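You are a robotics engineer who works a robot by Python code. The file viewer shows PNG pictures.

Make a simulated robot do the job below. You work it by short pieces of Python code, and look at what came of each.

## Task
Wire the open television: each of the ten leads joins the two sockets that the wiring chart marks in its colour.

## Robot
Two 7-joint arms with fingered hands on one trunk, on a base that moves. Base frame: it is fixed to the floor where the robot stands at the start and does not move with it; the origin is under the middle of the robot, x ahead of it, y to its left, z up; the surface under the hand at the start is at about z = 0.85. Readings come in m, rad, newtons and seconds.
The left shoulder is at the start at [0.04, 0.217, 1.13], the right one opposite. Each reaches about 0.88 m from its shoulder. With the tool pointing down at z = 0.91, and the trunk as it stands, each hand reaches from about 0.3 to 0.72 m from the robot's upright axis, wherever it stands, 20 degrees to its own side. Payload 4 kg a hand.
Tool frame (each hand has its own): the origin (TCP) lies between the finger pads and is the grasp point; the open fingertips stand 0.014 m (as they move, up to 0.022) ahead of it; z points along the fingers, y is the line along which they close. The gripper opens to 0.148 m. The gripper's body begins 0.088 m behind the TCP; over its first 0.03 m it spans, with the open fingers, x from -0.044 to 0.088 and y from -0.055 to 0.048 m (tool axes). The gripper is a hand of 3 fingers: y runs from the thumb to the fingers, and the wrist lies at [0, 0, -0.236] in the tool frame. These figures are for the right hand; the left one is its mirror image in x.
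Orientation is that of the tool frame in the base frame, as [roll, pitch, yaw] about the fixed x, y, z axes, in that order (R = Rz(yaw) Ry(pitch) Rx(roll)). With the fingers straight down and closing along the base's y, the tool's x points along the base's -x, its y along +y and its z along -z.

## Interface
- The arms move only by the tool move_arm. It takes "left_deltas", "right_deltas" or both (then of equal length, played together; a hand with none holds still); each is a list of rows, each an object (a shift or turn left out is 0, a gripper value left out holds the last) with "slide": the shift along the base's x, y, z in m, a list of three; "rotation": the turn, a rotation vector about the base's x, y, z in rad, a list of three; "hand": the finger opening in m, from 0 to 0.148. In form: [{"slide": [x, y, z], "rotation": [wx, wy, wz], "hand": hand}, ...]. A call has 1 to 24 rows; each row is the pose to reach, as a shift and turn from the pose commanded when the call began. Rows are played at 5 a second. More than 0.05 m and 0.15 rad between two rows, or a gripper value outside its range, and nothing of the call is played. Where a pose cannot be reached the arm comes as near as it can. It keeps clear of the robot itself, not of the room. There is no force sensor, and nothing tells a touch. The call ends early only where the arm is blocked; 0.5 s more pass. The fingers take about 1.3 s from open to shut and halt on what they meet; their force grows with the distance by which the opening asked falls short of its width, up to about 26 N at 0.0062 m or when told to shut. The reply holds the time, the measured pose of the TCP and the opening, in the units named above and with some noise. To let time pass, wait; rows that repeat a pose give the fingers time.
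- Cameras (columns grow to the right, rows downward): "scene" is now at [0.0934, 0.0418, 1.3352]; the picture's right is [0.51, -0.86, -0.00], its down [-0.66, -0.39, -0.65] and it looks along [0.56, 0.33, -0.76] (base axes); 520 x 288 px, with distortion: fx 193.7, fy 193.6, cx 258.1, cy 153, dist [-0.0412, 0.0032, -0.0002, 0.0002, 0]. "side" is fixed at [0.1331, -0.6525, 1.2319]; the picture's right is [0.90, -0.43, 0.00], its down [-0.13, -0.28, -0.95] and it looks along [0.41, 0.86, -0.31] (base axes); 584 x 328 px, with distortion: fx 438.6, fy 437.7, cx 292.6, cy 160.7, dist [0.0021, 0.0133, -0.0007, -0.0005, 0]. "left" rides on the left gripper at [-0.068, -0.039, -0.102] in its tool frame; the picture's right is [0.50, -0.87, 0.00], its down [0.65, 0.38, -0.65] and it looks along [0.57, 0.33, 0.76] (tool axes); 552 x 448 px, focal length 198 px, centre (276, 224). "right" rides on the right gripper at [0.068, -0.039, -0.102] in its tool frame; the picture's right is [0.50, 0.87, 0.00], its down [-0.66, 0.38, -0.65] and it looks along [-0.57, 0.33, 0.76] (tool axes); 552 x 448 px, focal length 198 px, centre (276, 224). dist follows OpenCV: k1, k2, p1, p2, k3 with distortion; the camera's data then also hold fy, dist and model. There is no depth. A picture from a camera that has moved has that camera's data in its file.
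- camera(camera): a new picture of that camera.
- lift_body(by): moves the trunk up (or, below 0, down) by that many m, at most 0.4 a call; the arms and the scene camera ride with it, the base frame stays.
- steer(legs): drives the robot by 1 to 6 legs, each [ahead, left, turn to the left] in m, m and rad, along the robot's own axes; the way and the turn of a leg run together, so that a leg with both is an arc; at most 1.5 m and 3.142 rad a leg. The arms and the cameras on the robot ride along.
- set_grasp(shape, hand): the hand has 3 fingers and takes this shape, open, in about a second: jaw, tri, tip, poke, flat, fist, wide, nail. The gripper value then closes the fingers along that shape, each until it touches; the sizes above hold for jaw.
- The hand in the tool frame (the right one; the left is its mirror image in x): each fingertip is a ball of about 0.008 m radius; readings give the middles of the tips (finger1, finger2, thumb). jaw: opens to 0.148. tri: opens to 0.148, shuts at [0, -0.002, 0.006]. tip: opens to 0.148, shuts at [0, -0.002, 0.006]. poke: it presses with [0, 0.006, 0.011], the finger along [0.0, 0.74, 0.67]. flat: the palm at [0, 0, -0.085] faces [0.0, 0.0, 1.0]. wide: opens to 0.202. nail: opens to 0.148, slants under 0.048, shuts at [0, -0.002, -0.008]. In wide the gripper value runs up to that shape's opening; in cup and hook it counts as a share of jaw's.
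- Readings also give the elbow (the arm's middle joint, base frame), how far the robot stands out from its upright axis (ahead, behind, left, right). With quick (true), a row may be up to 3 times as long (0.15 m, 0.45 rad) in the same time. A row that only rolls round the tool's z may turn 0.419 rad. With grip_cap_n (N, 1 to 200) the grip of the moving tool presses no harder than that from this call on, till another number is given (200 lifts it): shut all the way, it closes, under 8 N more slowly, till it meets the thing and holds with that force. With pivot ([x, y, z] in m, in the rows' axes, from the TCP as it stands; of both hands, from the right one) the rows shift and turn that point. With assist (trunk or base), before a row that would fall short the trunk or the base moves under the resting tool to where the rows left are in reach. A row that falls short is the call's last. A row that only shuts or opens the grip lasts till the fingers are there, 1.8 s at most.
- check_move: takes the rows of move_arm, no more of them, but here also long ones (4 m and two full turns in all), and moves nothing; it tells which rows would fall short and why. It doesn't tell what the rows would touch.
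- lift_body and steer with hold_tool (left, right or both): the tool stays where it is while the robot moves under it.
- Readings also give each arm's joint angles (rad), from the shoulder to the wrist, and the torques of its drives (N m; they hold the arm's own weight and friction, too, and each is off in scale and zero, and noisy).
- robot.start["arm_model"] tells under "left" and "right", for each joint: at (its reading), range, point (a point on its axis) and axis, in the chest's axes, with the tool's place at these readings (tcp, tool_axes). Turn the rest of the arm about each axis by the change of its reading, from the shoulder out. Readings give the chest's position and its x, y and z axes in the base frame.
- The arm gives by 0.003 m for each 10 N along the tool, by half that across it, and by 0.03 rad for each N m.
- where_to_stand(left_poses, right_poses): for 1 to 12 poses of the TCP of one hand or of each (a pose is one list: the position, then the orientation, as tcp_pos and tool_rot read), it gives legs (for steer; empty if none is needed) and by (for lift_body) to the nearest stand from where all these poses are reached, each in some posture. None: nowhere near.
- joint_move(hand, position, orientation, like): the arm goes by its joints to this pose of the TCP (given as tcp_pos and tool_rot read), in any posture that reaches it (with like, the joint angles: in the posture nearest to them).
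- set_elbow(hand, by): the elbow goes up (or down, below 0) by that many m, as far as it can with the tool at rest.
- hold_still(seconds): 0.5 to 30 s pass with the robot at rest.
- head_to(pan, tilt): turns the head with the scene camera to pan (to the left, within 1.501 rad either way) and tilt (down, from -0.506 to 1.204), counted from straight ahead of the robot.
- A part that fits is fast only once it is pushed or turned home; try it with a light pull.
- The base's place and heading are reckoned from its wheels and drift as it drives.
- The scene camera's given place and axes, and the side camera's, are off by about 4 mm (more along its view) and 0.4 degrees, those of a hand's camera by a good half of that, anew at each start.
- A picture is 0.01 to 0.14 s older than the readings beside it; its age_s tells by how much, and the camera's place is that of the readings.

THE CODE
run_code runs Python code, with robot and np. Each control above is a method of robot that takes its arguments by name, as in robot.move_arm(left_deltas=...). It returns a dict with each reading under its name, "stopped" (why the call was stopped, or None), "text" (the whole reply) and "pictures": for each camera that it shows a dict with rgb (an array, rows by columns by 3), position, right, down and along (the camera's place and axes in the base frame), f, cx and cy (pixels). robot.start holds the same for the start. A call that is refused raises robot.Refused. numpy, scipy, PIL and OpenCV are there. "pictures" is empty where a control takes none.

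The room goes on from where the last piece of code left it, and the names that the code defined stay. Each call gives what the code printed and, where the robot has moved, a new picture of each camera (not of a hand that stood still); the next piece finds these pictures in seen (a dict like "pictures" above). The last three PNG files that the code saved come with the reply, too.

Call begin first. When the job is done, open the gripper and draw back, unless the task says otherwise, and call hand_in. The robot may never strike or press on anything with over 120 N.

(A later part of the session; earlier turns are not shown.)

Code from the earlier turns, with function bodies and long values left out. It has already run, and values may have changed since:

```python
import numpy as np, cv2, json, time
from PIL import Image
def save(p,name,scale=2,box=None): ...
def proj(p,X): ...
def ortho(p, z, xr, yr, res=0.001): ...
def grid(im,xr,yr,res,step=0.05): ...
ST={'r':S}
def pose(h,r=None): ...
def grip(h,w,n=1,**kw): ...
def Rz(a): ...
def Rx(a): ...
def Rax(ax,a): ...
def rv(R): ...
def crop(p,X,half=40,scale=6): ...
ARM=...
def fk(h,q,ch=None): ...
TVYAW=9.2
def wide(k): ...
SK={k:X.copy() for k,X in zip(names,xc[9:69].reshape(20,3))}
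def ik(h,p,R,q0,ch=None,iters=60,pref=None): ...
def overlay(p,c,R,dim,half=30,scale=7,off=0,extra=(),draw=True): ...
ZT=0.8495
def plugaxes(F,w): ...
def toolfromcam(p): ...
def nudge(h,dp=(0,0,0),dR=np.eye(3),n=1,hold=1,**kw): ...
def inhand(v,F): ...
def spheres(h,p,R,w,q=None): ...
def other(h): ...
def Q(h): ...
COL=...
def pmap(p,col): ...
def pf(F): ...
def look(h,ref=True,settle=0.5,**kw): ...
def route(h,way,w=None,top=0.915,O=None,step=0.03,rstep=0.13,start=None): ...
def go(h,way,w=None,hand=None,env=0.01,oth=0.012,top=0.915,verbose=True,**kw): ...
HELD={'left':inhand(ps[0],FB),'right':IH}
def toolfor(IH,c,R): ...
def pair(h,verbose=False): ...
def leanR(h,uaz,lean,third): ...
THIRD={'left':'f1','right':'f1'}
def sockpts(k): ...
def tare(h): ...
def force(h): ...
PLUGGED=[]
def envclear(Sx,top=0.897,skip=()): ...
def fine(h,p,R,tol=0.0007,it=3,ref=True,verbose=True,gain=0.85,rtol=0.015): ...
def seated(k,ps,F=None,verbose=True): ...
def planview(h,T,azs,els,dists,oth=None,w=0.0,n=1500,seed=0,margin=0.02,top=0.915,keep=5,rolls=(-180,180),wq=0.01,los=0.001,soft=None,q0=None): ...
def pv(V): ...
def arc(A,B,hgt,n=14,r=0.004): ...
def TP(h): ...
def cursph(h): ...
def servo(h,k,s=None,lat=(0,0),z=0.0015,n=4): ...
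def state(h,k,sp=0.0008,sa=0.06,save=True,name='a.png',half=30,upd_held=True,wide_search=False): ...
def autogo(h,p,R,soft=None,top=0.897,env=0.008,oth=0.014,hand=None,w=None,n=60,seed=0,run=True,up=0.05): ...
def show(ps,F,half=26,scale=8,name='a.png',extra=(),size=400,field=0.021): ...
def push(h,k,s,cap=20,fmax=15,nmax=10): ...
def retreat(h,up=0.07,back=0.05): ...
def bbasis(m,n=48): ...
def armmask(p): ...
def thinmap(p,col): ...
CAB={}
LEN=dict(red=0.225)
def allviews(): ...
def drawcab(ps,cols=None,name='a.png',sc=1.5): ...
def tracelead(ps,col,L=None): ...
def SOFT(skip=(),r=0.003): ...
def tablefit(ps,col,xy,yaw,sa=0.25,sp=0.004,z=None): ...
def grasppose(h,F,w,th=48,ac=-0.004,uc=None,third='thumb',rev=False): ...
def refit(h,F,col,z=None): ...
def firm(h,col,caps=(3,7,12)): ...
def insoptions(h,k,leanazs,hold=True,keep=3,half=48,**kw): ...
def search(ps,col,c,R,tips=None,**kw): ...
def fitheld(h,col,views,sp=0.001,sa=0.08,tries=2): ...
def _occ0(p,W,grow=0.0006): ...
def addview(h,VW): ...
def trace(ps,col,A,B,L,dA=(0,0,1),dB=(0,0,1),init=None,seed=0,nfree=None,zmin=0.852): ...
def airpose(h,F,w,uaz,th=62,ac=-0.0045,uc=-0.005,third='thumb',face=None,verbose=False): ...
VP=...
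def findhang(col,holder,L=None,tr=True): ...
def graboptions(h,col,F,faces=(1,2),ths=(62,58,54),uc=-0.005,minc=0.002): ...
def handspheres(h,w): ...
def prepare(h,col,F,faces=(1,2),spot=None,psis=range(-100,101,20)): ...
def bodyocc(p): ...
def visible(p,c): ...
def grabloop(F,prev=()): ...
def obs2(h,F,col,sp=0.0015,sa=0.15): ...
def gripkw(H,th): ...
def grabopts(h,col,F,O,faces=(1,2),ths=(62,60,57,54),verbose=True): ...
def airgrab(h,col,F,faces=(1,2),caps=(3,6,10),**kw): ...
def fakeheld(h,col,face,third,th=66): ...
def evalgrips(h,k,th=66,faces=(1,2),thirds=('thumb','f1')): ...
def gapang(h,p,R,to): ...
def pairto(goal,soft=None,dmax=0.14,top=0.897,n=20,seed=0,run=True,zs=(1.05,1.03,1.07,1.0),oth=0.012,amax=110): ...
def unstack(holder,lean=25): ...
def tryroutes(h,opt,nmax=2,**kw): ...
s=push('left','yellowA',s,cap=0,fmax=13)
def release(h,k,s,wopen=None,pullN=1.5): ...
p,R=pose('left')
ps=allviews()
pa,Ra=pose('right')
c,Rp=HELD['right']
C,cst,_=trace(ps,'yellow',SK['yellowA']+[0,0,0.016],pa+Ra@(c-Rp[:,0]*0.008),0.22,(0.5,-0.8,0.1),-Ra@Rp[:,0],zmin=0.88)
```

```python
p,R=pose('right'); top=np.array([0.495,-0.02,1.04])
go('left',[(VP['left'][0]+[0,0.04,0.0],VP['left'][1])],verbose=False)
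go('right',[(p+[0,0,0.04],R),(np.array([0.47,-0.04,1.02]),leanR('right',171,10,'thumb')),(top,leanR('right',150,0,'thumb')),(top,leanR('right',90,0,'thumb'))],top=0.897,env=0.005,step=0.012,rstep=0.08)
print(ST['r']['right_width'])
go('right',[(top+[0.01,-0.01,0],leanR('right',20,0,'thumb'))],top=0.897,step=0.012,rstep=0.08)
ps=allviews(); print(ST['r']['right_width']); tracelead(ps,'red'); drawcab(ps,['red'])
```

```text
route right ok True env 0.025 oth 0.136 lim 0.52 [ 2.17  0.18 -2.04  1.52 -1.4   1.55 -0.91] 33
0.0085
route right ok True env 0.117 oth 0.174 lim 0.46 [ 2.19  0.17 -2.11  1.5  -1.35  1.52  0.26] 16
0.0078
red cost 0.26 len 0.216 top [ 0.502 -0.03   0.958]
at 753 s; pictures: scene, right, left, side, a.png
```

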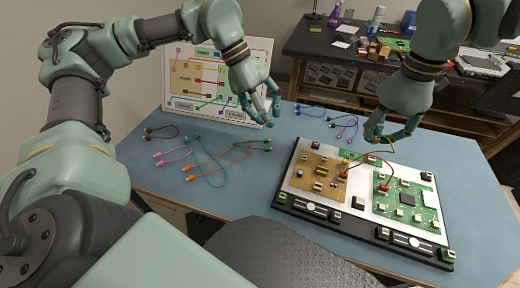

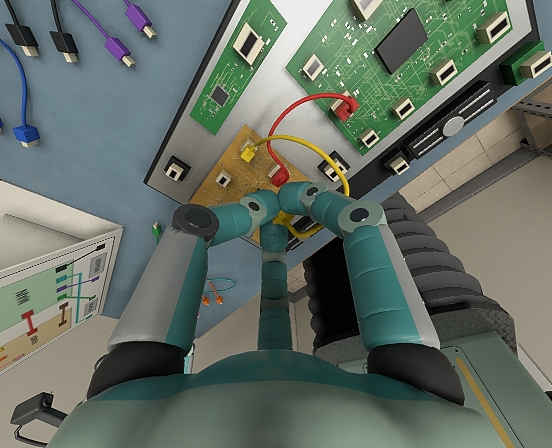

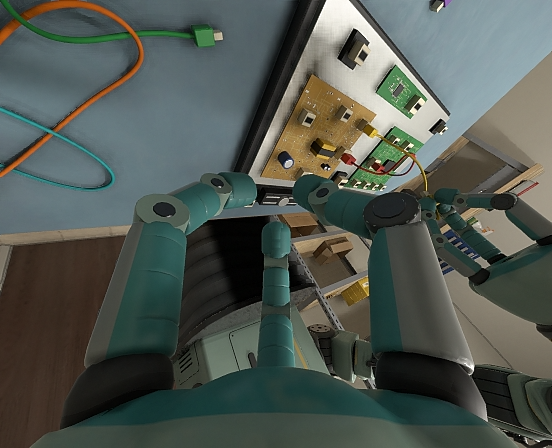

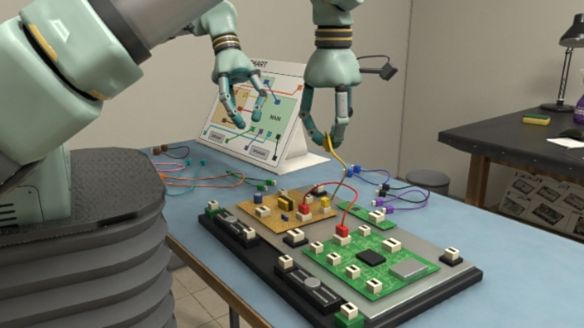

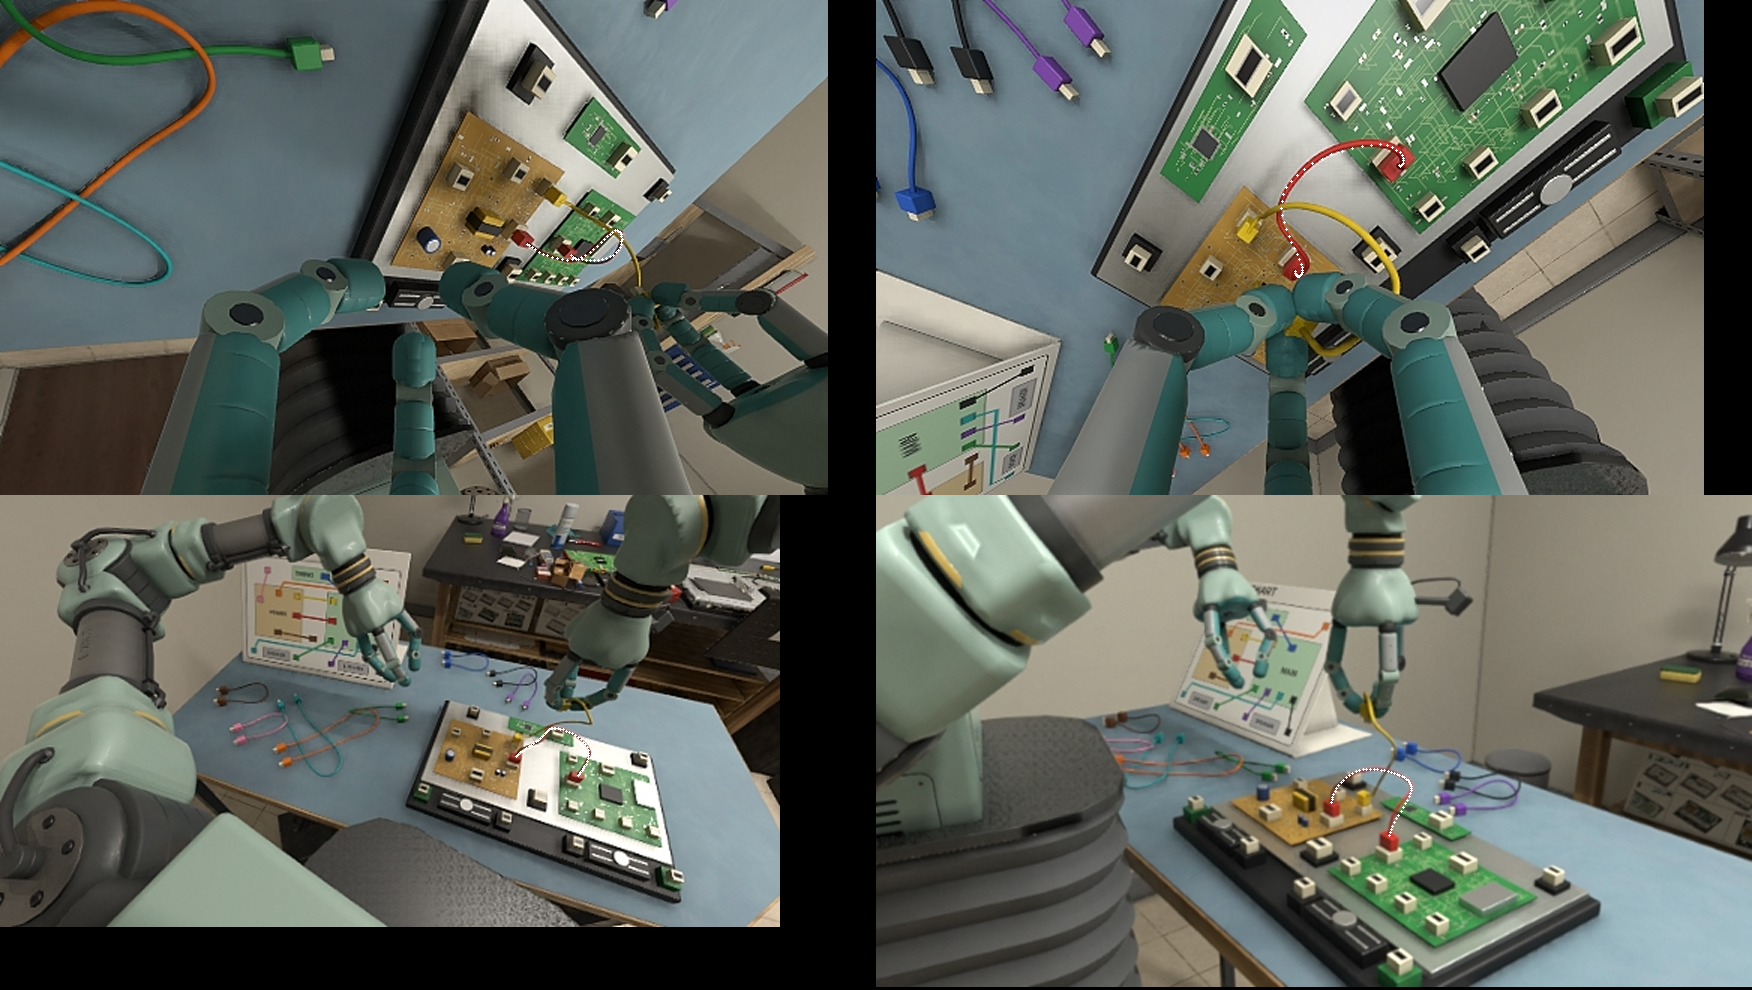

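```python
print(np.round(CAB['red'][::4],3))
ST['own']=arc(SK['yellowA']+[0,0,0.016],SK['yellowB']+[-0.02,0,0.04],0.05)
IO=insoptions('right','yellowB',[9],hold=False,keep=4,half=60)
pI,RI,V=IO[9]; Sx=spheres('right',pI,RI,TP('right')); S=SOFT(); D=np.linalg.norm(Sx[:,None,:3]-S[None,:,:3],axis=2)-Sx[:,3:]-0.003; i,j=np.unravel_index(D.argmin(),D.shape); print(Sx[i],S[j],D.min())
```

```text
[[ 0.469 -0.005  0.912]
 [ 0.471 -0.009  0.927]
 [ 0.478 -0.018  0.944]
 [ 0.49  -0.026  0.956]
 [ 0.506 -0.032  0.958]
 [ 0.522 -0.037  0.955]
 [ 0.532 -0.049  0.953]
 [ 0.532 -0.068  0.954]
 [ 0.525 -0.089  0.955]
 [ 0.513 -0.104  0.95 ]
 [ 0.499 -0.11   0.938]
 [ 0.489 -0.11   0.922]]
lean 9 env 0.0088 lim 0.31 soft -0.007 [ 1.91  0.21 -2.26  1.24 -1.32  1.56  0.17]
     0.115 [ 0.4349 -0.1222  0.9587] [ 1.4   0.47 -1.57  2.08 -2.25  0.69  2.08] (array([-225.64,   17.44,    0.16]), array([446.,  62.]), -177, 0.0)
     0.116 [ 0.4239 -0.1142  0.9505] [ 1.63  0.27 -1.6   1.84 -1.79  1.17  1.4 ] (array([-231.97,   37.12,    0.16]), array([453.,  66.]), -157, 0.0)
     0.117 [ 0.4281 -0.13    0.9639] [ 1.48  0.41 -1.57  2.1  -2.29  0.85  2.18] (array([-220.2 ,   22.79,    0.17]), array([458.,  56.]), -174, 0.0)
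     0.119 [ 0.4318 -0.1577  0.9368] [ 1.55  0.17 -1.63  2.04 -2.53  1.27  2.26] (array([-206.18,   25.35,    0.16]), array([457.,  69.]), -158, 0.0)
[ 0.5256 -0.0664  0.9587  0.012 ] [ 0.5323 -0.068   0.954   0.003 ] -0.006638164042141585
at 753 s; pictures: none, as the robot has not moved
```

```python
e=Rz(TVYAW)@np.array([0.026,-0.008,0])
go('right',[(np.array([0.55,-0.07,1.0]),RI),(pI+e+[0,0,0.05],RI),(pI+e+[0,0,0.02],RI),(pI+[0,0,0.014],RI)],top=0.896,env=0.003,step=0.01,rstep=0.08)
own=arc(SK['yellowA']+[0,0,0.016],SK['yellowB']+[-0.02,0,0.04],0.07)
autogo('left',V[3][1],V[3][2],soft=np.vstack([SOFT(),own]),hand=0.027); tare('right')
s=state('right','yellowB',sp=0.0012,sa=0.08,wide_search=True); print(ST['r']['right_width'])
```

```text
route right ok True env 0.015 oth 0.201 lim 0.31 [ 1.93  0.21 -2.25  1.24 -1.31  1.59  0.16] 21
autogo left try 0 env 0.018 oth 0.031 [ 1.51  0.17 -1.58  2.04 -2.56  1.33  2.21] 13
tip [-0.1 -0.   5.4] tilt [-0.6  2.3] yaw 2.8 q [0.62 0.65] [129, 26] ref 5 6 slip [-0.1 -1.  -0.1] [2.1 1.  2.8] tz 28.7 F [ 0.4 -0.   0.4]
0.0077
at 762 s; pictures: scene, right, left, side, a.png
```

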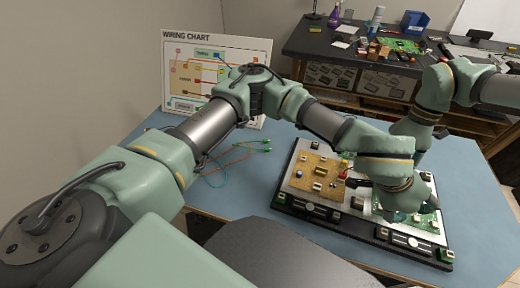

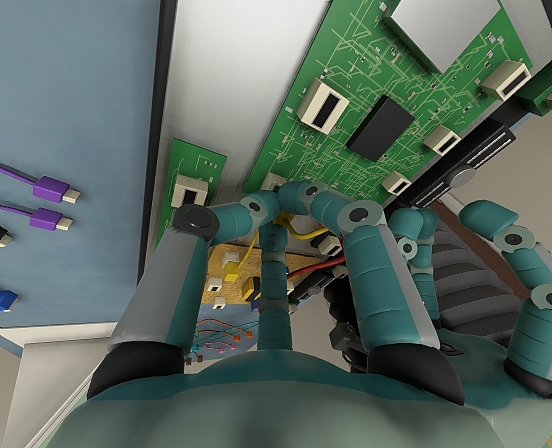

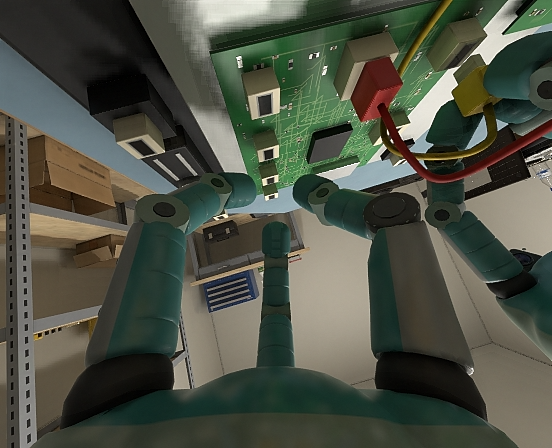

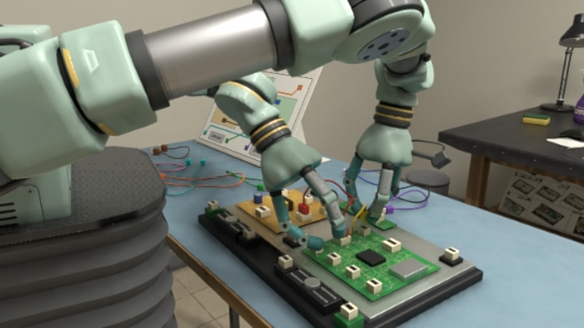

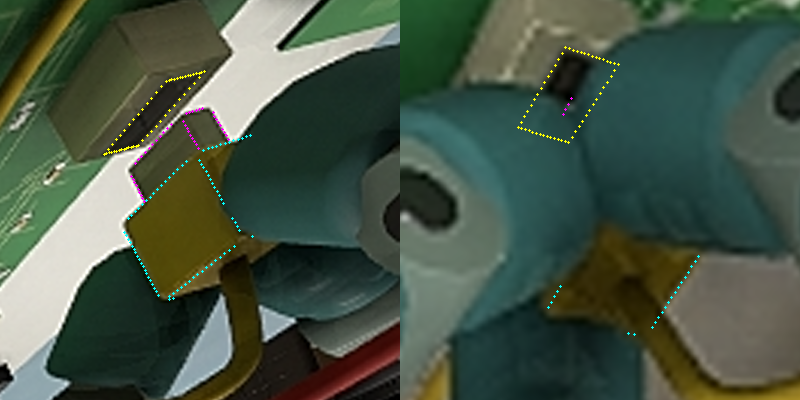

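```python
s=servo('right','yellowB',s)
s=push('right','yellowB',s,cap=0,fmax=13)
if s['tip'][2]<-7.9: F=release('right','yellowB',s)
```

```text
tip [-0.   1.4  0.8] tilt [ 0.8 -0.2] yaw -2.1 q [0.65 0.7 ] [122, 23] ref 5 5 slip [-0.2  0.3 -0.4] [-0.8 -1.  -2.7] tz 24.5 F [ 0.4 -0.   0.8]
tip [0.2 0.2 1.7] tilt [0.1 0. ] yaw 1.3 q [0.7  0.64] [125, 25] ref 5 5 slip [ 0.1 -0.   0.3] [0.3 0.3 1.9] tz 25.1 F [ 0.5  0.7 -0.1]
[[-3.8, -12.9, 2.3], [-3.1, 11.5, 1.4], [-2.0, -2.2, 11.0]]
tip [ 0.4  0.1 -1.3] tilt [-0.3 -0. ] yaw 3.6 q [0.67 0.64] [106, 22] ref 5 5 slip [ 0.1 -0.2  0.2] [-0.1  0.2  2.3] tz 21.9 F [-0.1 -0.8  2.7]
tip [ 0.4 -0.  -1.7] tilt [-0.1  1.2] yaw 3.1 q [0.67 0.55] [104, 22] ref 5 5 slip [ 0.2 -0.1  0.2] [ 1.2  0.2 -0.4] tz 21.4 F [ 0.8 -0.9  5.4]
tip [ 0.9 -0.6 -3.3] tilt [ 1.  -2.4] yaw 3.2 q [0.65 0.71] [103, 24] ref 5 5 slip [-0.5  0.1  0.6] [-2.4 -1.6  0.1] tz 19.2 F [ 1.9 -0.   7.4]
tip [ 0.7 -0.6 -4.3] tilt [-1.2  0.3] yaw 2.7 q [0.73 0.6 ] [97, 25] ref 5 5 slip [ 0.  -0.3  0.5] [ 0.7  1.2 -0.4] tz 17.5 F [ 2.7 -0.1 10.7]
tip [ 0.6 -0.1 -7.1] tilt [0.3 0.1] yaw 2.9 q [0.75 0.77] [102, 31] ref 5 4 slip [-0.5  0.2  0.3] [-0.1 -0.4 -0. ] tz 14.6 F [ 2.2 -1.6  9.8]
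tip [ 0.3 -0.1 -8.5] tilt [0.  0.2] yaw 2.5 q [0.83 0.64] [82, 45] ref 5 4 slip [0.2 0.4 0.6] [-0.1  0.3 -0.3] tz 12.5 F [ 3.   0.  12.5]
[[-1.3, -13.0, 2.4], [-1.2, 11.8, 3.2], [-1.2, -3.1, 11.1]]
unload/pull F [ 4.5  1.9 -0.1 -0.5 -7. ]
yellowB tip [-0.32  0.53 -8.28] tilt [0.2 2.1] q [0.64 0.55] ref [5, 6]
at 780 s; pictures: scene, right, side, b.png, a.png
```

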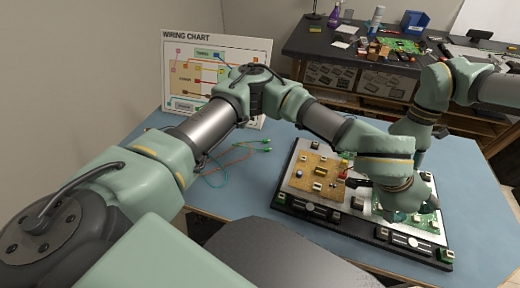

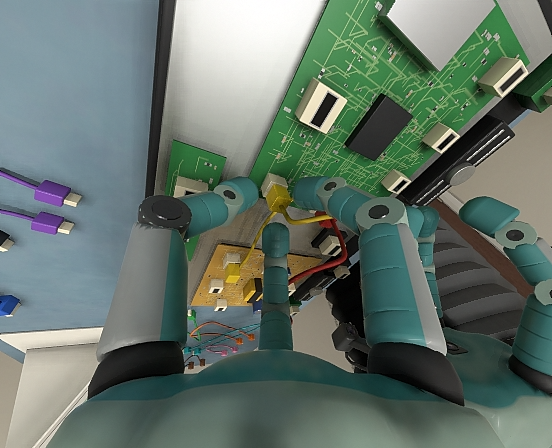

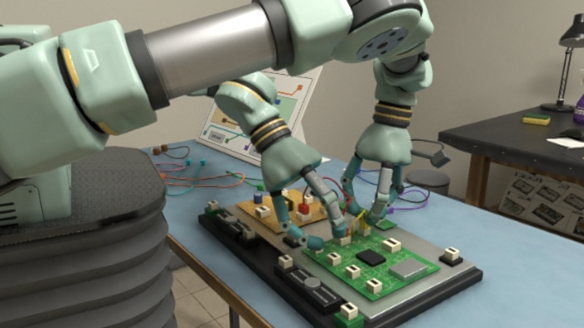

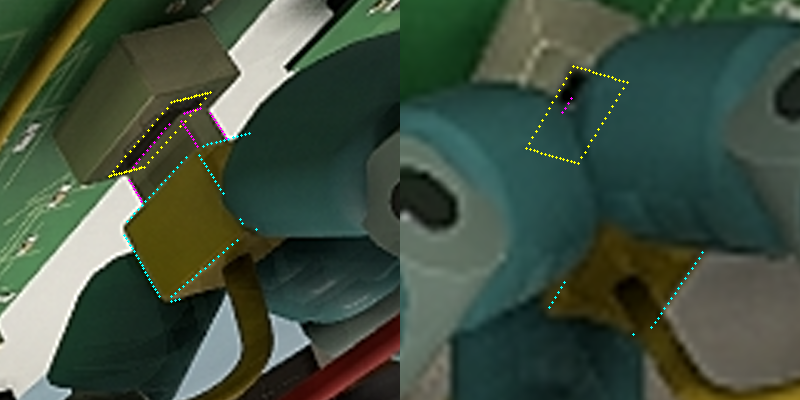

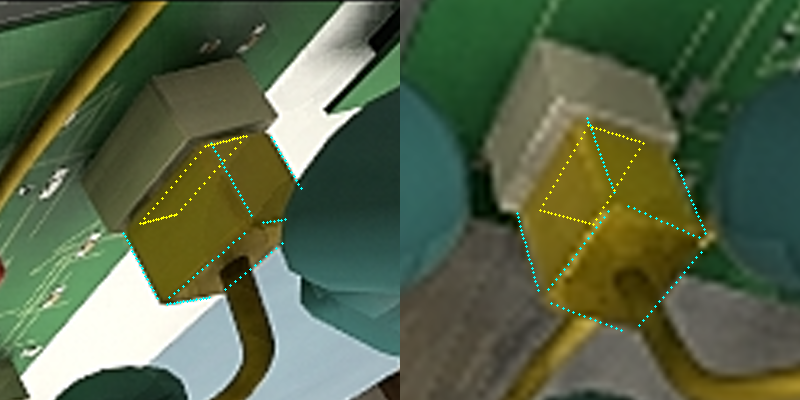

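```python
def release(h,k,s,wopen=None):
    log=[]; Fz=max(0,s['force'][2]); nudge(h,[0,0,0.0003*Fz],n=2,hold=2); Fz=force(h)[2]; log.append(Fz)
    for i in range(4):
        if Fz<0.6: break
        nudge(h,[0,0,0.0015],hold=2); Fz=force(h)[2]; log.append(Fz)
    print('unload F',np.round(log,1))
    grip(h,wopen or (0.034 if wide(k) else 0.027)); nudge(h,[0,0,0.012],n=3,hold=1)
    v,o,pt,Rt=pair(h); F=seated(k,[o,v]); show([o,v],F,extra=[(sockpts(k),(255,255,0))]); HELD[h]=None
    if k not in PLUGGED: PLUGGED.append(k)
    return F
def drawcab(ps,cols=None,name='a.png',sc=1.0):
    ims=[]
    for p in ps:
        im=p['rgb'][:336].copy()
        for k in (cols or CAB):
            for u,v in proj(p,CAB[k][::2]):
                if 0<=u<im.shape[1] and 0<=v<im.shape[0]: im[int(v),int(u)]=255; im[int(v),min(int(u)+1,im.shape[1]-1)]=0
        ims.append(im)
    H=max(i.shape[0] for i in ims); ims=[np.pad(i,((0,H-i.shape[0]),(0,0),(0,0))) for i in ims]
    Image.fromarray(np.hstack(ims)).save(name)
retreat('right')
p,R=pose('left'); go('left',[(p+[-0.02,0,0.04],R),(p+[-0.03,0.03,0.11],R)],top=0.897,step=0.02,verbose=False)
autogo('left',np.array([0.47,0.09,1.05]),VP['left'][1],soft=SOFT(),hand=0.05)
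autogo('right',np.array([0.52,-0.13,1.06]),VP['right'][1],soft=SOFT(),hand=0.05)
ps=allviews(); LEN['red']=0.22; LEN['yellow']=0.22; tracelead(ps,'red'); tracelead(ps,'yellow'); drawcab(ps[:2])
```

```text
autogo left try 0 env 0.114 oth 0.092 [ 1.78  0.76 -1.49  1.9  -1.61  1.46  0.29] 8
autogo right try 0 env 0.089 oth 0.062 [ 2.    0.7  -1.87  1.57 -1.26  1.44 -0.28] 7
red cost 0.24 len 0.220 top [ 0.5   -0.029  0.956]
yellow cost 0.55 len 0.198 top [ 0.507 -0.029  0.979]
at 791 s; pictures: scene, right, left, side, a.png
```

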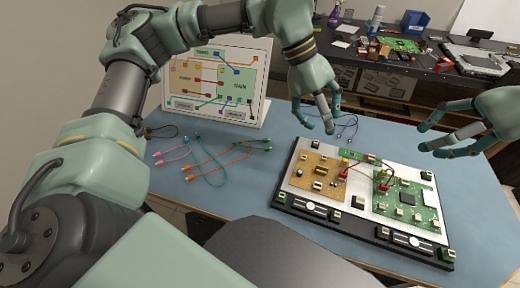

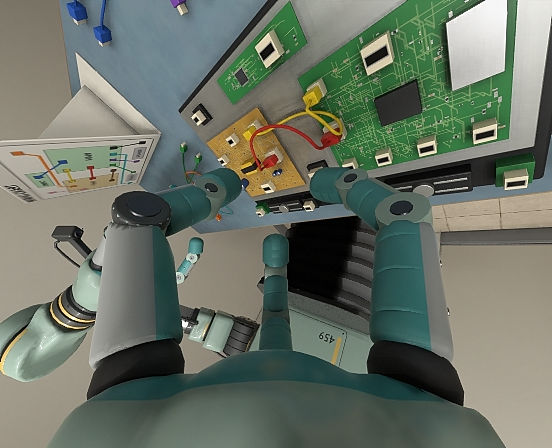

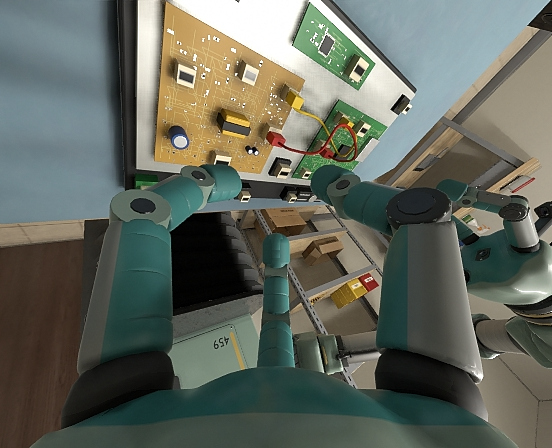

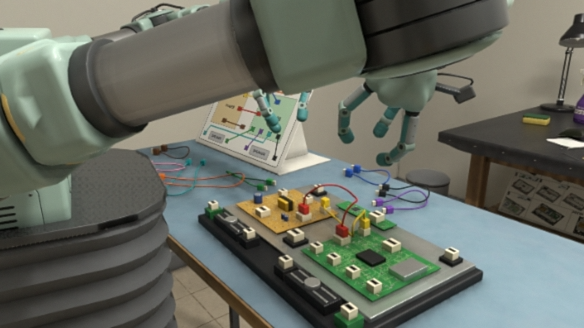

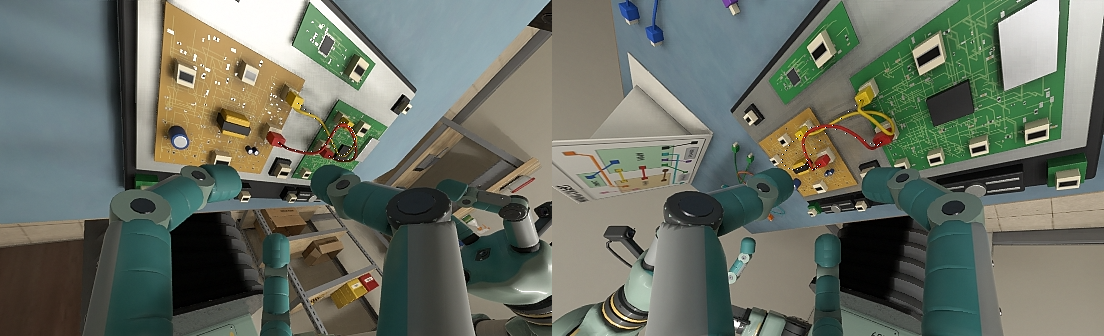

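```python
def tracelead(ps,col,L=None,tries=5,good=0.3,zmin=0.878):
    A,B=SK[col+'A']+[0,0,0.016],SK[col+'B']+[0,0,0.016]; L=L or LEN[col]; n=max(3,int(L/0.07)); t=np.linspace(0,1,n+2)[1:-1]; span=np.linalg.norm(B-A); hg=max(0.02,np.sqrt(max(L*L-span*span,0))*0.42); e=np.cross(B-A,[0,0,1.])/span; best=None
    inits=[A+(B-A)*t[:,None]+np.outer(np.sin(np.pi*t)**0.6,e*np.sin(a)+[0,0,np.cos(a)])*hg for a in np.radians([0,55,-55,100,-100])]
    if col in CAB: inits.insert(0,CAB[col][np.round(np.linspace(0,47,n+4)[2:-2]).astype(int)])
    for i,init in enumerate(inits[:tries+1]):
        C,c,X=trace(ps,col,A,B,L,(0,0,0.3),(0,0,0.3),init=init,zmin=zmin,seed=i)
        if best is None or c<best[1]: best=(C,c)
        if c<good: break
    C,c=best; CAB[col]=C; print(col,'cost %.2f'%c,'len %.3f'%np.linalg.norm(np.diff(C,axis=0),axis=1).sum(),np.round(C[4::8],3).tolist())
tracelead(ps,'yellow'); drawcab(ps[:2])
evalgrips('left','blueA',thirds=('f1',)); evalgrips('right','blueB')
```

```text
yellow cost 0.56 len 0.198 [[0.519, 0.003, 0.923], [0.518, -0.001, 0.964], [0.507, -0.023, 0.979], [0.513, -0.051, 0.972], [0.53, -0.078, 0.949], [0.535, -0.1, 0.918]]
  blueA left face 1 f1 lean 99 env 0.0028 soft 0.007 lim 0.62 q7 0.3
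  blueA left face 1 f1 lean -81 no ik
  blueA left face 2 f1 lean 9 no ik
  blueA left face 2 f1 lean 189 env 0.0001 soft -0.001 lim 0.40 q7 2.2
  blueB right face 1 thumb lean 99 env -0.0013 soft -0.008 lim 0.51 q7 -1.1
  blueB right face 1 thumb lean -81 env 0.0028 soft 0.046 lim 0.93 q7 1.7
  blueB right face 1 f1 lean 99 env -0.0013 soft -0.008 lim 0.16 q7 2.8
  blueB right face 1 f1 lean -81 env 0.0028 soft 0.046 lim 0.93 q7 -0.4
  blueB right face 2 thumb lean 9 env 0.0001 soft 0.021 lim 0.57 q7 -0.3
  blueB right face 2 thumb lean 189 env 0.0001 soft 0.014 lim 0.48 q7 -2.2
  blueB right face 2 f1 lean 9 env 0.0001 soft 0.021 lim 0.46 q7 -2.4
  blueB right face 2 f1 lean 189 env 0.0001 soft 0.014 lim 0.48 q7 1.9
at 791 s; pictures: a.png
```

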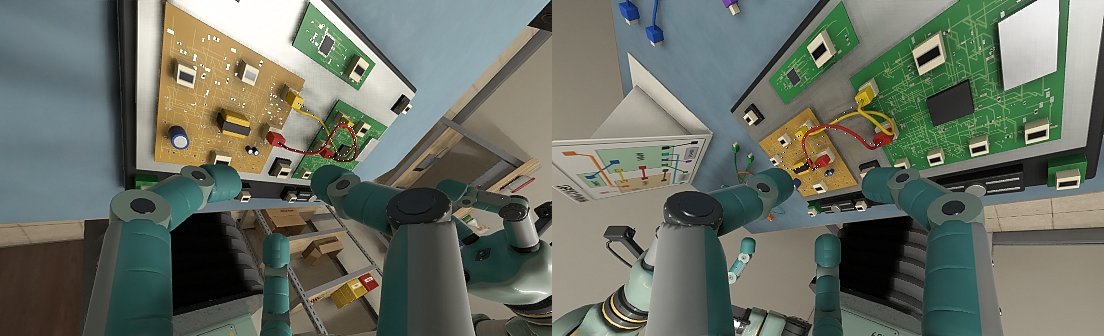

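```python
print(COL)
ims=[]
for p,box in ((ps[0],(260,70,390,190)),(ps[1],(235,65,365,185))):
    x0,y0,x1,y1=box
    for m in (p['rgb'],np.dstack([(pmap(p,'yellow')*255).astype(np.uint8),thinmap(p,'yellow').astype(np.uint8)*255,(armmask(p)>0).astype(np.uint8)*255])): ims.append(cv2.resize(m[y0:y1,x0:x1],None,fx=3,fy=3,interpolation=cv2.INTER_NEAREST))
Image.fromarray(np.hstack(ims)).save('a.png')
```

```text
{'red': (200, 40, 38), 'yellow': (215, 180, 40), 'orange': (215, 110, 35), 'green': (35, 130, 55), 'teal': (25, 165, 165), 'blue': (35, 80, 190), 'purple': (115, 50, 165), 'pink': (225, 120, 175), 'brown': (105, 60, 32), 'black': (30, 30, 32)}
at 791 s; pictures: a.png
```

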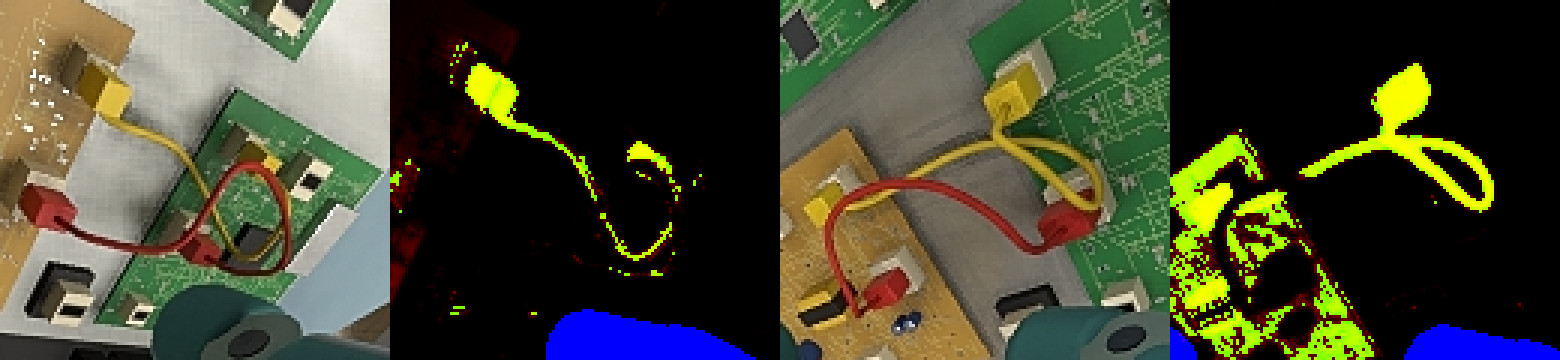

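```python
init=np.array([[0.515,-0.025,0.905],[0.52,-0.07,0.89],[0.51,-0.12,0.89],[0.492,-0.135,0.915],[0.51,-0.115,0.93]])
C,c,_=trace(ps[:2],'yellow',SK['yellowA']+[0,0,0.016],SK['yellowB']+[0,0,0.016],0.22,(0,0,0.2),(0,0,0.2),init=init,nfree=5,zmin=0.878); print(c,np.round(C[::6],3).tolist())
if c<0.4: CAB['yellow']=C
else: CAB['yellow']=bbasis(9)@np.vstack([SK['yellowA']+[0,0,0.016],SK['yellowA']+[0,0,0.018],init,SK['yellowB']+[0,0,0.018],SK['yellowB']+[0,0,0.016]])
def tableopts(h,xy,az,w,edge,thirds=('f1','thumb'),ths=(48,),revs=(False,)):
    F=dict(c=np.array([xy[0],xy[1],ZT+(0.006 if not edge else (0.01 if w else 0.007))]),R=Rz(az)@(Rx(90) if edge else np.eye(3)))
    for third in thirds:
      for th in ths:
       for rev in revs:
        pg,Rg=grasppose(h,F,w,th=th,third=third,rev=rev); r=route(h,[(pose(h)[0]+[0,0,0.02],pose(h)[1]),(pg+[0,0,0.1],Rg),(pg+[0,0,0.03],Rg)],0.04,top=0.897)
        print(h,third,th,rev,r['ok'],'env %.3f oth %.3f lim %.2f'%(r['env'],r['oth'],r['lim']),np.round(r['q'],2))
for xy in ((0.73,0.22),(0.76,0.25)): tableopts('left',xy,90,True,False); tableopts('right',xy,90,True,False)
```

```text
0.1794936457613151 [[0.518, 0.003, 0.912], [0.517, -0.025, 0.911], [0.517, -0.05, 0.9], [0.516, -0.073, 0.886], [0.507, -0.108, 0.887], [0.496, -0.126, 0.912], [0.514, -0.118, 0.931], [0.534, -0.105, 0.924]]
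left f1 48 False False env 0.099 oth 0.171 lim 0.00 [ 1.75 -0.14 -2.37  0.32 -1.99  2.07 -0.88]
left thumb 48 False False env 0.105 oth 0.155 lim 0.00 [ 1.77 -0.09 -2.29  0.47 -2.08  2.05  0.99]
right f1 48 False False env 0.098 oth 0.067 lim 0.00 [ 1.63 -0.17 -1.6   0.25 -1.29  1.59 -2.9 ]
right thumb 48 False False env 0.105 oth 0.070 lim 0.00 [ 1.64 -0.11 -1.67  0.39 -1.18  1.46 -1.34]
left f1 48 False False env 0.094 oth 0.177 lim 0.00 [ 1.77 -0.1  -2.42  0.3  -1.84  2.03 -0.91]
left thumb 48 False False env 0.100 oth 0.177 lim 0.00 [ 1.75 -0.1  -2.33  0.29 -1.99  2.02  0.75]
right f1 48 False False env 0.105 oth 0.075 lim 0.00 [ 1.66 -0.14 -1.65  0.28 -1.26  1.61 -2.63]
right thumb 48 False False env 0.114 oth 0.072 lim 0.00 [ 1.67 -0.14 -1.72  0.28 -1.18  1.6  -1.33]
at 791 s; pictures: none, as the robot has not moved
```

```python
def viewat(h,T,azs,els,dists,**kw):
    V=planview(h,np.array(T),azs,els,dists,w=0.05,n=3000,soft=SOFT(),top=0.9,**kw); print(h,[np.round(v[4][:3],2) for v in V[:2]])
    autogo(h,V[0][1],V[0][2],soft=SOFT(),hand=0.05); return V
viewat('left',[0.74,0.2,0.856],(150,230),(45,75),(0.16,0.22))
viewat('right',[0.72,0.08,0.856],(190,290),(40,70),(0.18,0.26))
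ps=[look('left'),look('right',settle=0)]
Image.fromarray(np.hstack([grid(ortho(p,0.853,(0.6,0.85),(-0.05,0.32),0.0006),(0.6,0.85),(-0.05,0.32),0.0006) for p in ps])).save('a.png')
```

```text
left [array([229.68,  65.47,   0.16]), array([169.05,  45.13,   0.16])]
autogo left try 0 env 0.021 oth 0.134 [ 1.68  0.38 -1.89  0.91 -1.68  1.74 -1.83] 11
right [array([268.95,  44.83,   0.18]), array([267.58,  41.97,   0.18])]
autogo right try 0 env 0.045 oth 0.059 [ 1.26  0.33 -1.29  0.97 -0.88  1.05 -1.14] 9
at 799 s; pictures: scene, right, left, side, a.png
```

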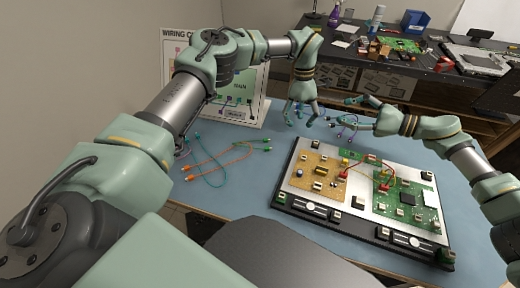

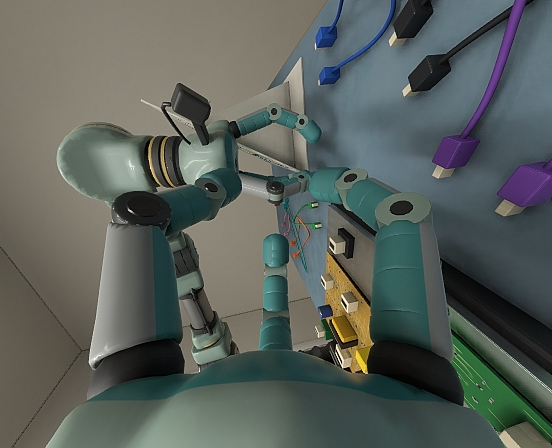

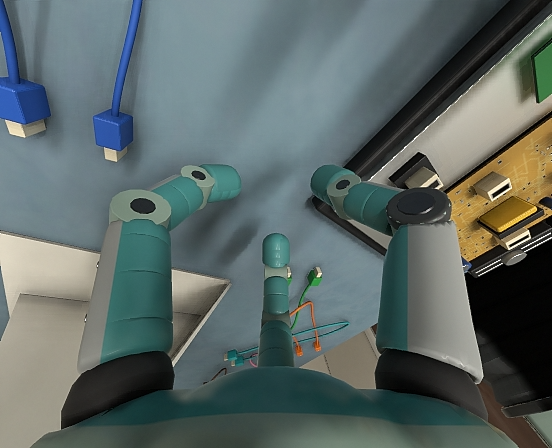

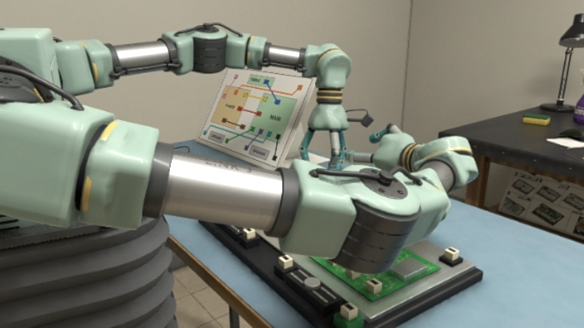

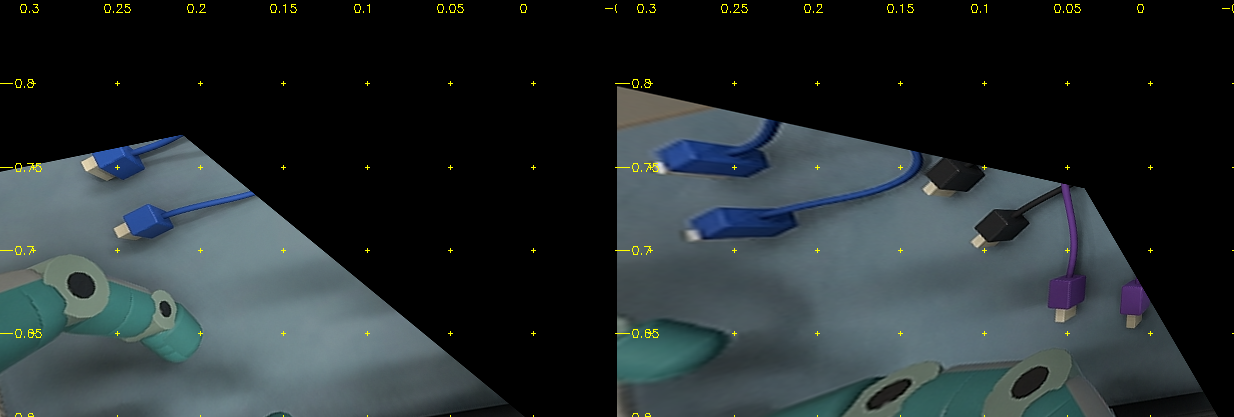

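```python
FT=tablefit([ps[0]],'blue',(0.716,0.231),110); show([ps[0]],FT)
def skewF(F,rho,psi):
    a=F['R'][:,0]; return dict(F,R=Rz(psi)@Rax(a,rho)@F['R'])
def tempopts(h,F,col,ths=(0,10,20,30,48),rhos=(0,8,-8,14,-14,20,-20),psis=(0,12,-12),revs=(False,True),thirds=('f1',),keep=6,soft=None):
    w=wide(col); a,u,H,Wd=plugaxes(F,w); out=[]; q0=Q(h); sh=fk(h,q0)[2][1]; O=cursph(other(h))
    for rev in revs:
      for th in ths:
        for rho in rhos:
          for psi in psis:
            for third in thirds:
              uc=max(0.0088+(Wd+0.011)*abs(np.sin(np.radians(rho)))-H,0.002)
              if H+uc+(Wd+0.0065)*abs(np.sin(np.radians(rho)))>2*H-0.001: continue
              kw=dict(th=th,uc=uc,ac=-0.004 if th>=40 and not rev else -0.001,rev=rev); pg,Rg=grasppose(h,skewF(F,rho,psi),w,third=third,**kw)
              if not 0.29<np.linalg.norm(pg-0.236*Rg[:,2]-sh)<0.632: continue
              best=None
              for q7 in (0,2,-2):
                  qq=q0.copy(); qq[6]=q7; q,e=ik(h,pg,Rg,qq,iters=40)
                  if e<1e-3: break
              if e>1e-3: continue
              lim=np.minimum(q-ARM[h]['lo'],ARM[h]['hi']-q).min(); Sx=spheres(h,pg,Rg,0.036,q); en=envclear(Sx[Sx[:,2]>0.885]).min()
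              if lim>0.1 and en>0.01: out.append((abs(rho)+abs(psi)*0.8+rev*5+abs(q[6])*2-min(en,0.03)*200,third,rho,psi,kw,round(en,3),np.round(q,2)))
    out.sort(key=lambda o:o[0])
    for o in out[:keep]: print(o)
    return out
TO=tempopts('left',FT,'blue')
```

```text
c [0.7161 0.2279 0.858 ] a [-0.441  0.898 -0.003] Y [-0.002  0.002  1.   ] q [0.79] sd [0.5 0.5 0.5 0.4 0.3 0.3] s [253. 254.]
   on edge az 116
(np.float64(8.72288662808731), 'f1', -14, 0, {'th': 0, 'uc': np.float64(0.0029126722251943526), 'ac': -0.001, 'rev': False}, np.float64(0.027), array([ 1.63,  0.32, -1.94,  0.82, -1.9 ,  1.43,  0.05]))
(np.float64(14.66906436457591), 'f1', -20, 0, {'th': 0, 'uc': np.float64(0.004614342436536368), 'ac': -0.001, 'rev': False}, np.float64(0.029), array([ 1.66,  0.37, -1.97,  1.01, -2.01,  1.35,  0.26]))
(np.float64(14.984141353069683), 'f1', -20, 0, {'th': 10, 'uc': np.float64(0.004614342436536368), 'ac': -0.001, 'rev': False}, np.float64(0.027), array([ 1.66,  0.22, -2.07,  0.82, -2.01,  1.5 ,  0.17]))
(np.float64(18.548553136427294), 'f1', -14, -12, {'th': 0, 'uc': np.float64(0.0029126722251943526), 'ac': -0.001, 'rev': False}, np.float64(0.027), array([ 1.62,  0.35, -1.92,  0.85, -1.88,  1.39, -0.16]))
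(np.float64(18.672652512028264), 'f1', -14, 12, {'th': 0, 'uc': np.float64(0.0029126722251943526), 'ac': -0.001, 'rev': False}, np.float64(0.027), array([ 1.63,  0.28, -1.96,  0.76, -1.91,  1.48,  0.22]))
(np.float64(18.732132281472428), 'f1', -14, -12, {'th': 10, 'uc': np.float64(0.0029126722251943526), 'ac': -0.001, 'rev': False}, np.float64(0.026), array([ 1.64,  0.22, -2.03,  0.72, -1.93,  1.5 , -0.17]))
at 799 s; pictures: a.png
```

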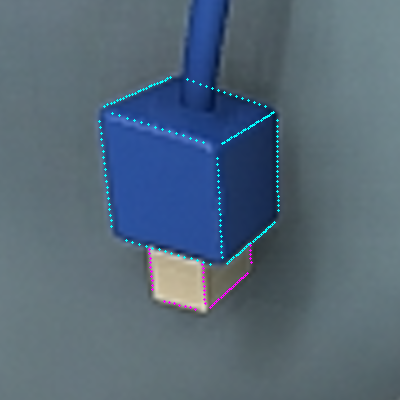

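```python
def tablegrasp(h,F,col,third,z=None,caps=(3,7,12),rho=0,psi=0,wopen=None,lift=0.02,**kw):
    w=wide(col); Wd=plugaxes(F,w)[3]; wopen=wopen or round(2*Wd+0.015,3); THIRD[h]=third; gp=lambda F:grasppose(h,skewF(F,rho,psi),w,third=third,**kw)
    pg,Rg=gp(F); autogo(h,pg+[0,0,0.04],Rg,soft=SOFT(),hand=wopen+0.012,env=0.003); fine(h,pg+[0,0,0.018],Rg,it=1,ref=False,verbose=False)
    F,v=refit(h,F,col,z); pg,Rg=gp(F); grip(h,wopen)
    fine(h,pg+[0,0,0.012],Rg,it=2,ref=False,tol=0.001); nudge(h,[0,0,-0.0105],n=3,hold=2)
    F,v=refit(h,F,col,z); pg,Rg=gp(F); pt,Rt=toolfromcam(v); e=pg-pt; print('   err',np.round(e*1000,1),np.round(np.degrees(rv(Rg@Rt.T)),1))
    if np.linalg.norm(e)>0.005 or F['q'][0]<0.5: show([v],F); raise RuntimeError('grasp off')
    if np.linalg.norm(e)>0.0007: nudge(h,e,hold=2)
    im0=overlay(v,F['c'],F['R'],F['dim'],32,5); firm(h,col,caps); v=look(h,ref=False); HELD[h]=inhand(v,F)
    nudge(h,[0,0,lift],n=4,hold=1); v2=look(h,ref=False); pt,Rt=toolfromcam(v2)
    Image.fromarray(np.hstack([im0,crop(v,F['c'],32,5),crop(v2,pt+Rt@HELD[h][0],32,5)])).save('a.png'); print('   lifted w',ST['r'][h+'_width'])
    return F
autogo('right',np.array([0.50,-0.10,1.06]),leanR('right',-90,25,'f1'),soft=SOFT(),hand=0.05); THIRD['right']='f1'
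F=tablegrasp('left',FT,'blue','f1',rho=-14,th=0,uc=0.003,ac=-0.001,wopen=0.036,caps=(3,7),lift=0.006)
```

```text
autogo right try 0 env 0.051 oth 0.063 [ 2.07  0.65 -1.89  1.7  -1.31  1.37  0.01] 8
autogo left try 0 env 0.034 oth 0.180 [ 1.66  0.33 -1.86  0.83 -1.98  1.54 -0.  ] 14
   refit [-0.5 -1.1 -0. ] [0.44] [231]
  fine [[-0.1, -3.0, -5.0], [0.3, 0.4, -1.3], [-0.0, -0.1, -0.2]] [-0.2  0.2 -0.1]
   refit [-0.1 -1.5 -0.2] [0.55] [231]
   err [-0.1 -0.  -3.4] [ 0.3 -0.2 -0.6]
   cap 3 w 0.012 r [12.2 16.4 12.2] z [6.3 4.8 6.4]
   cap 7 w 0.0127 r [11.5 16.4 11.6] z [4.8 4.8 5.4]
   lifted w 0.0113
at 816 s; pictures: scene, right, left, side, a.png
```

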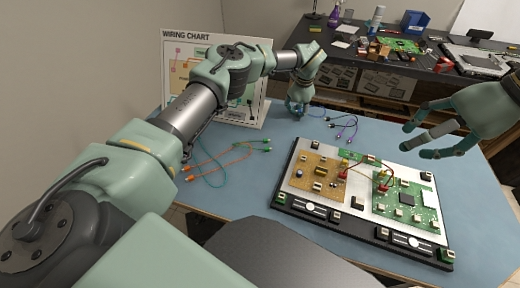

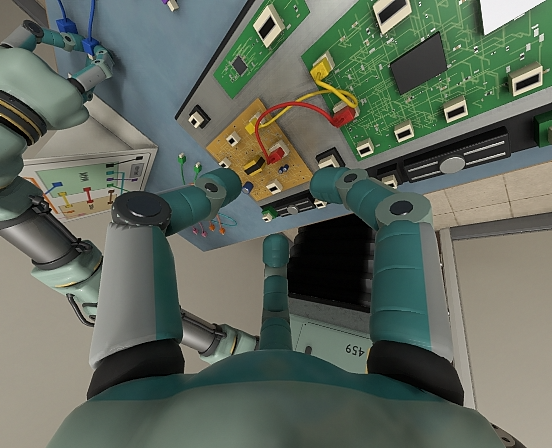

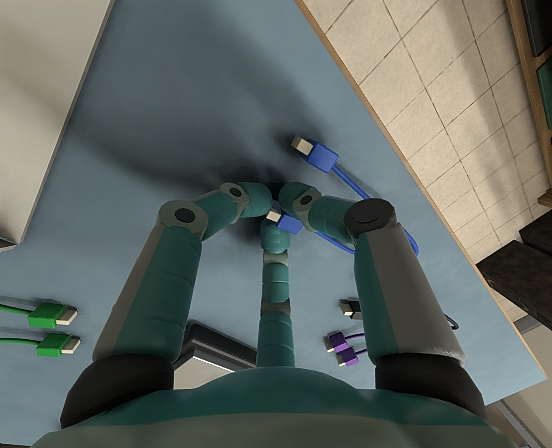

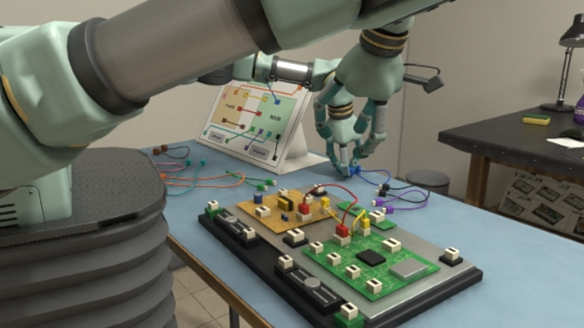

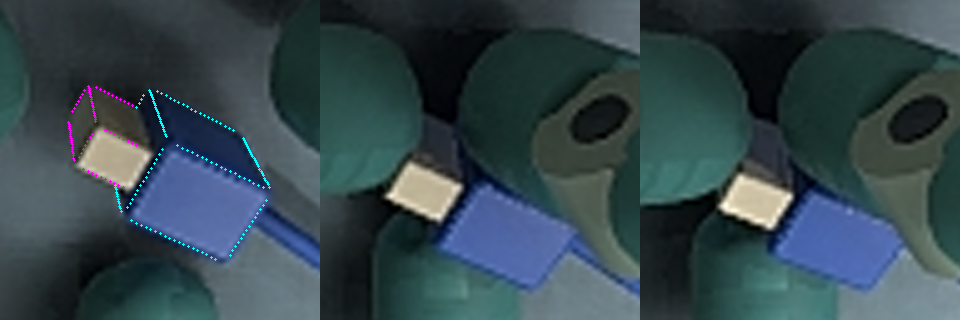

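```python
def setdown(h,col,xy,az,edge,wopen=0.036,zc=0.02):
    v=look(h,ref=False); pt,Rt=toolfromcam(v); F=search([v],col,pt+Rt@HELD[h][0],Rt@HELD[h][1],tips=pt+v['tips']@Rt.T,sp=0.0015,sa=0.15,tries=2); pf(F); HELD[h]=inhand(v,F)
    k=1 if edge else 2; u=np.array([0,0,np.sign(F['R'][2,k])]); a=Rz(az)@np.array([1.,0,0]); R=np.stack([a,u,np.cross(a,u)],1) if edge else np.stack([a,np.cross(u,a),u],1)
    H=(0.01 if wide(col) else 0.007) if edge else 0.006; p,Rg=toolfor(HELD[h],np.array([xy[0],xy[1],ZT+H]),R); p0,R0=pose(h)
    go(h,[(p0+[0,0,0.01],R0),(p+[0,0,zc],Rg)],top=0.897,env=-0.001,step=0.012,rstep=0.08); fine(h,p+[0,0,0.008],Rg,it=1,ref=False,verbose=False)
    tare(h)
    for i in range(5):
        nudge(h,[0,0,-0.003 if i<2 else -0.0015],hold=2); Fz=force(h)[2]
        if Fz>2: break
    print('down',i,round(Fz,1)); grip(h,wopen); nudge(h,[0,0,0.03],n=4); HELD[h]=None
    v=look(h,ref=False); F=search([v],col,np.array([xy[0],xy[1],ZT+H]),R,sp=0.003,sa=0.2,table=ZT,tries=2); pf(F); show([v],F); return F
tableopts('left',(0.625,0.235),65,True,True,thirds=('f1',))
FT=setdown('left','blue',(0.625,0.235),65,True)
```

```text
left f1 48 False True env 0.023 oth 0.091 lim 0.18 [ 1.85  0.15 -2.38  1.42 -2.31  1.75 -0.23]
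c [0.7169 0.2248 0.866 ] a [-0.508  0.854  0.114] Y [-0.055 -0.164  0.985] q [0.69] sd [0.2 0.5 0.9 0.9 1.1 0.8] s [43. 43.]
route left ok True env 0.004 oth 0.248 lim 0.74 [ 1.65  0.59 -1.83  1.13 -1.74  1.53 -0.96] 14
down 1 2.9
c [0.6268 0.2332 0.859 ] a [ 0.123  0.992 -0.007] Y [-0.001  0.007  1.   ] q [0.46] sd [0.4 0.2 0.6 0.5 0.5 0.8] s [64. 64.]
at 827 s; pictures: scene, left, side, a.png
```

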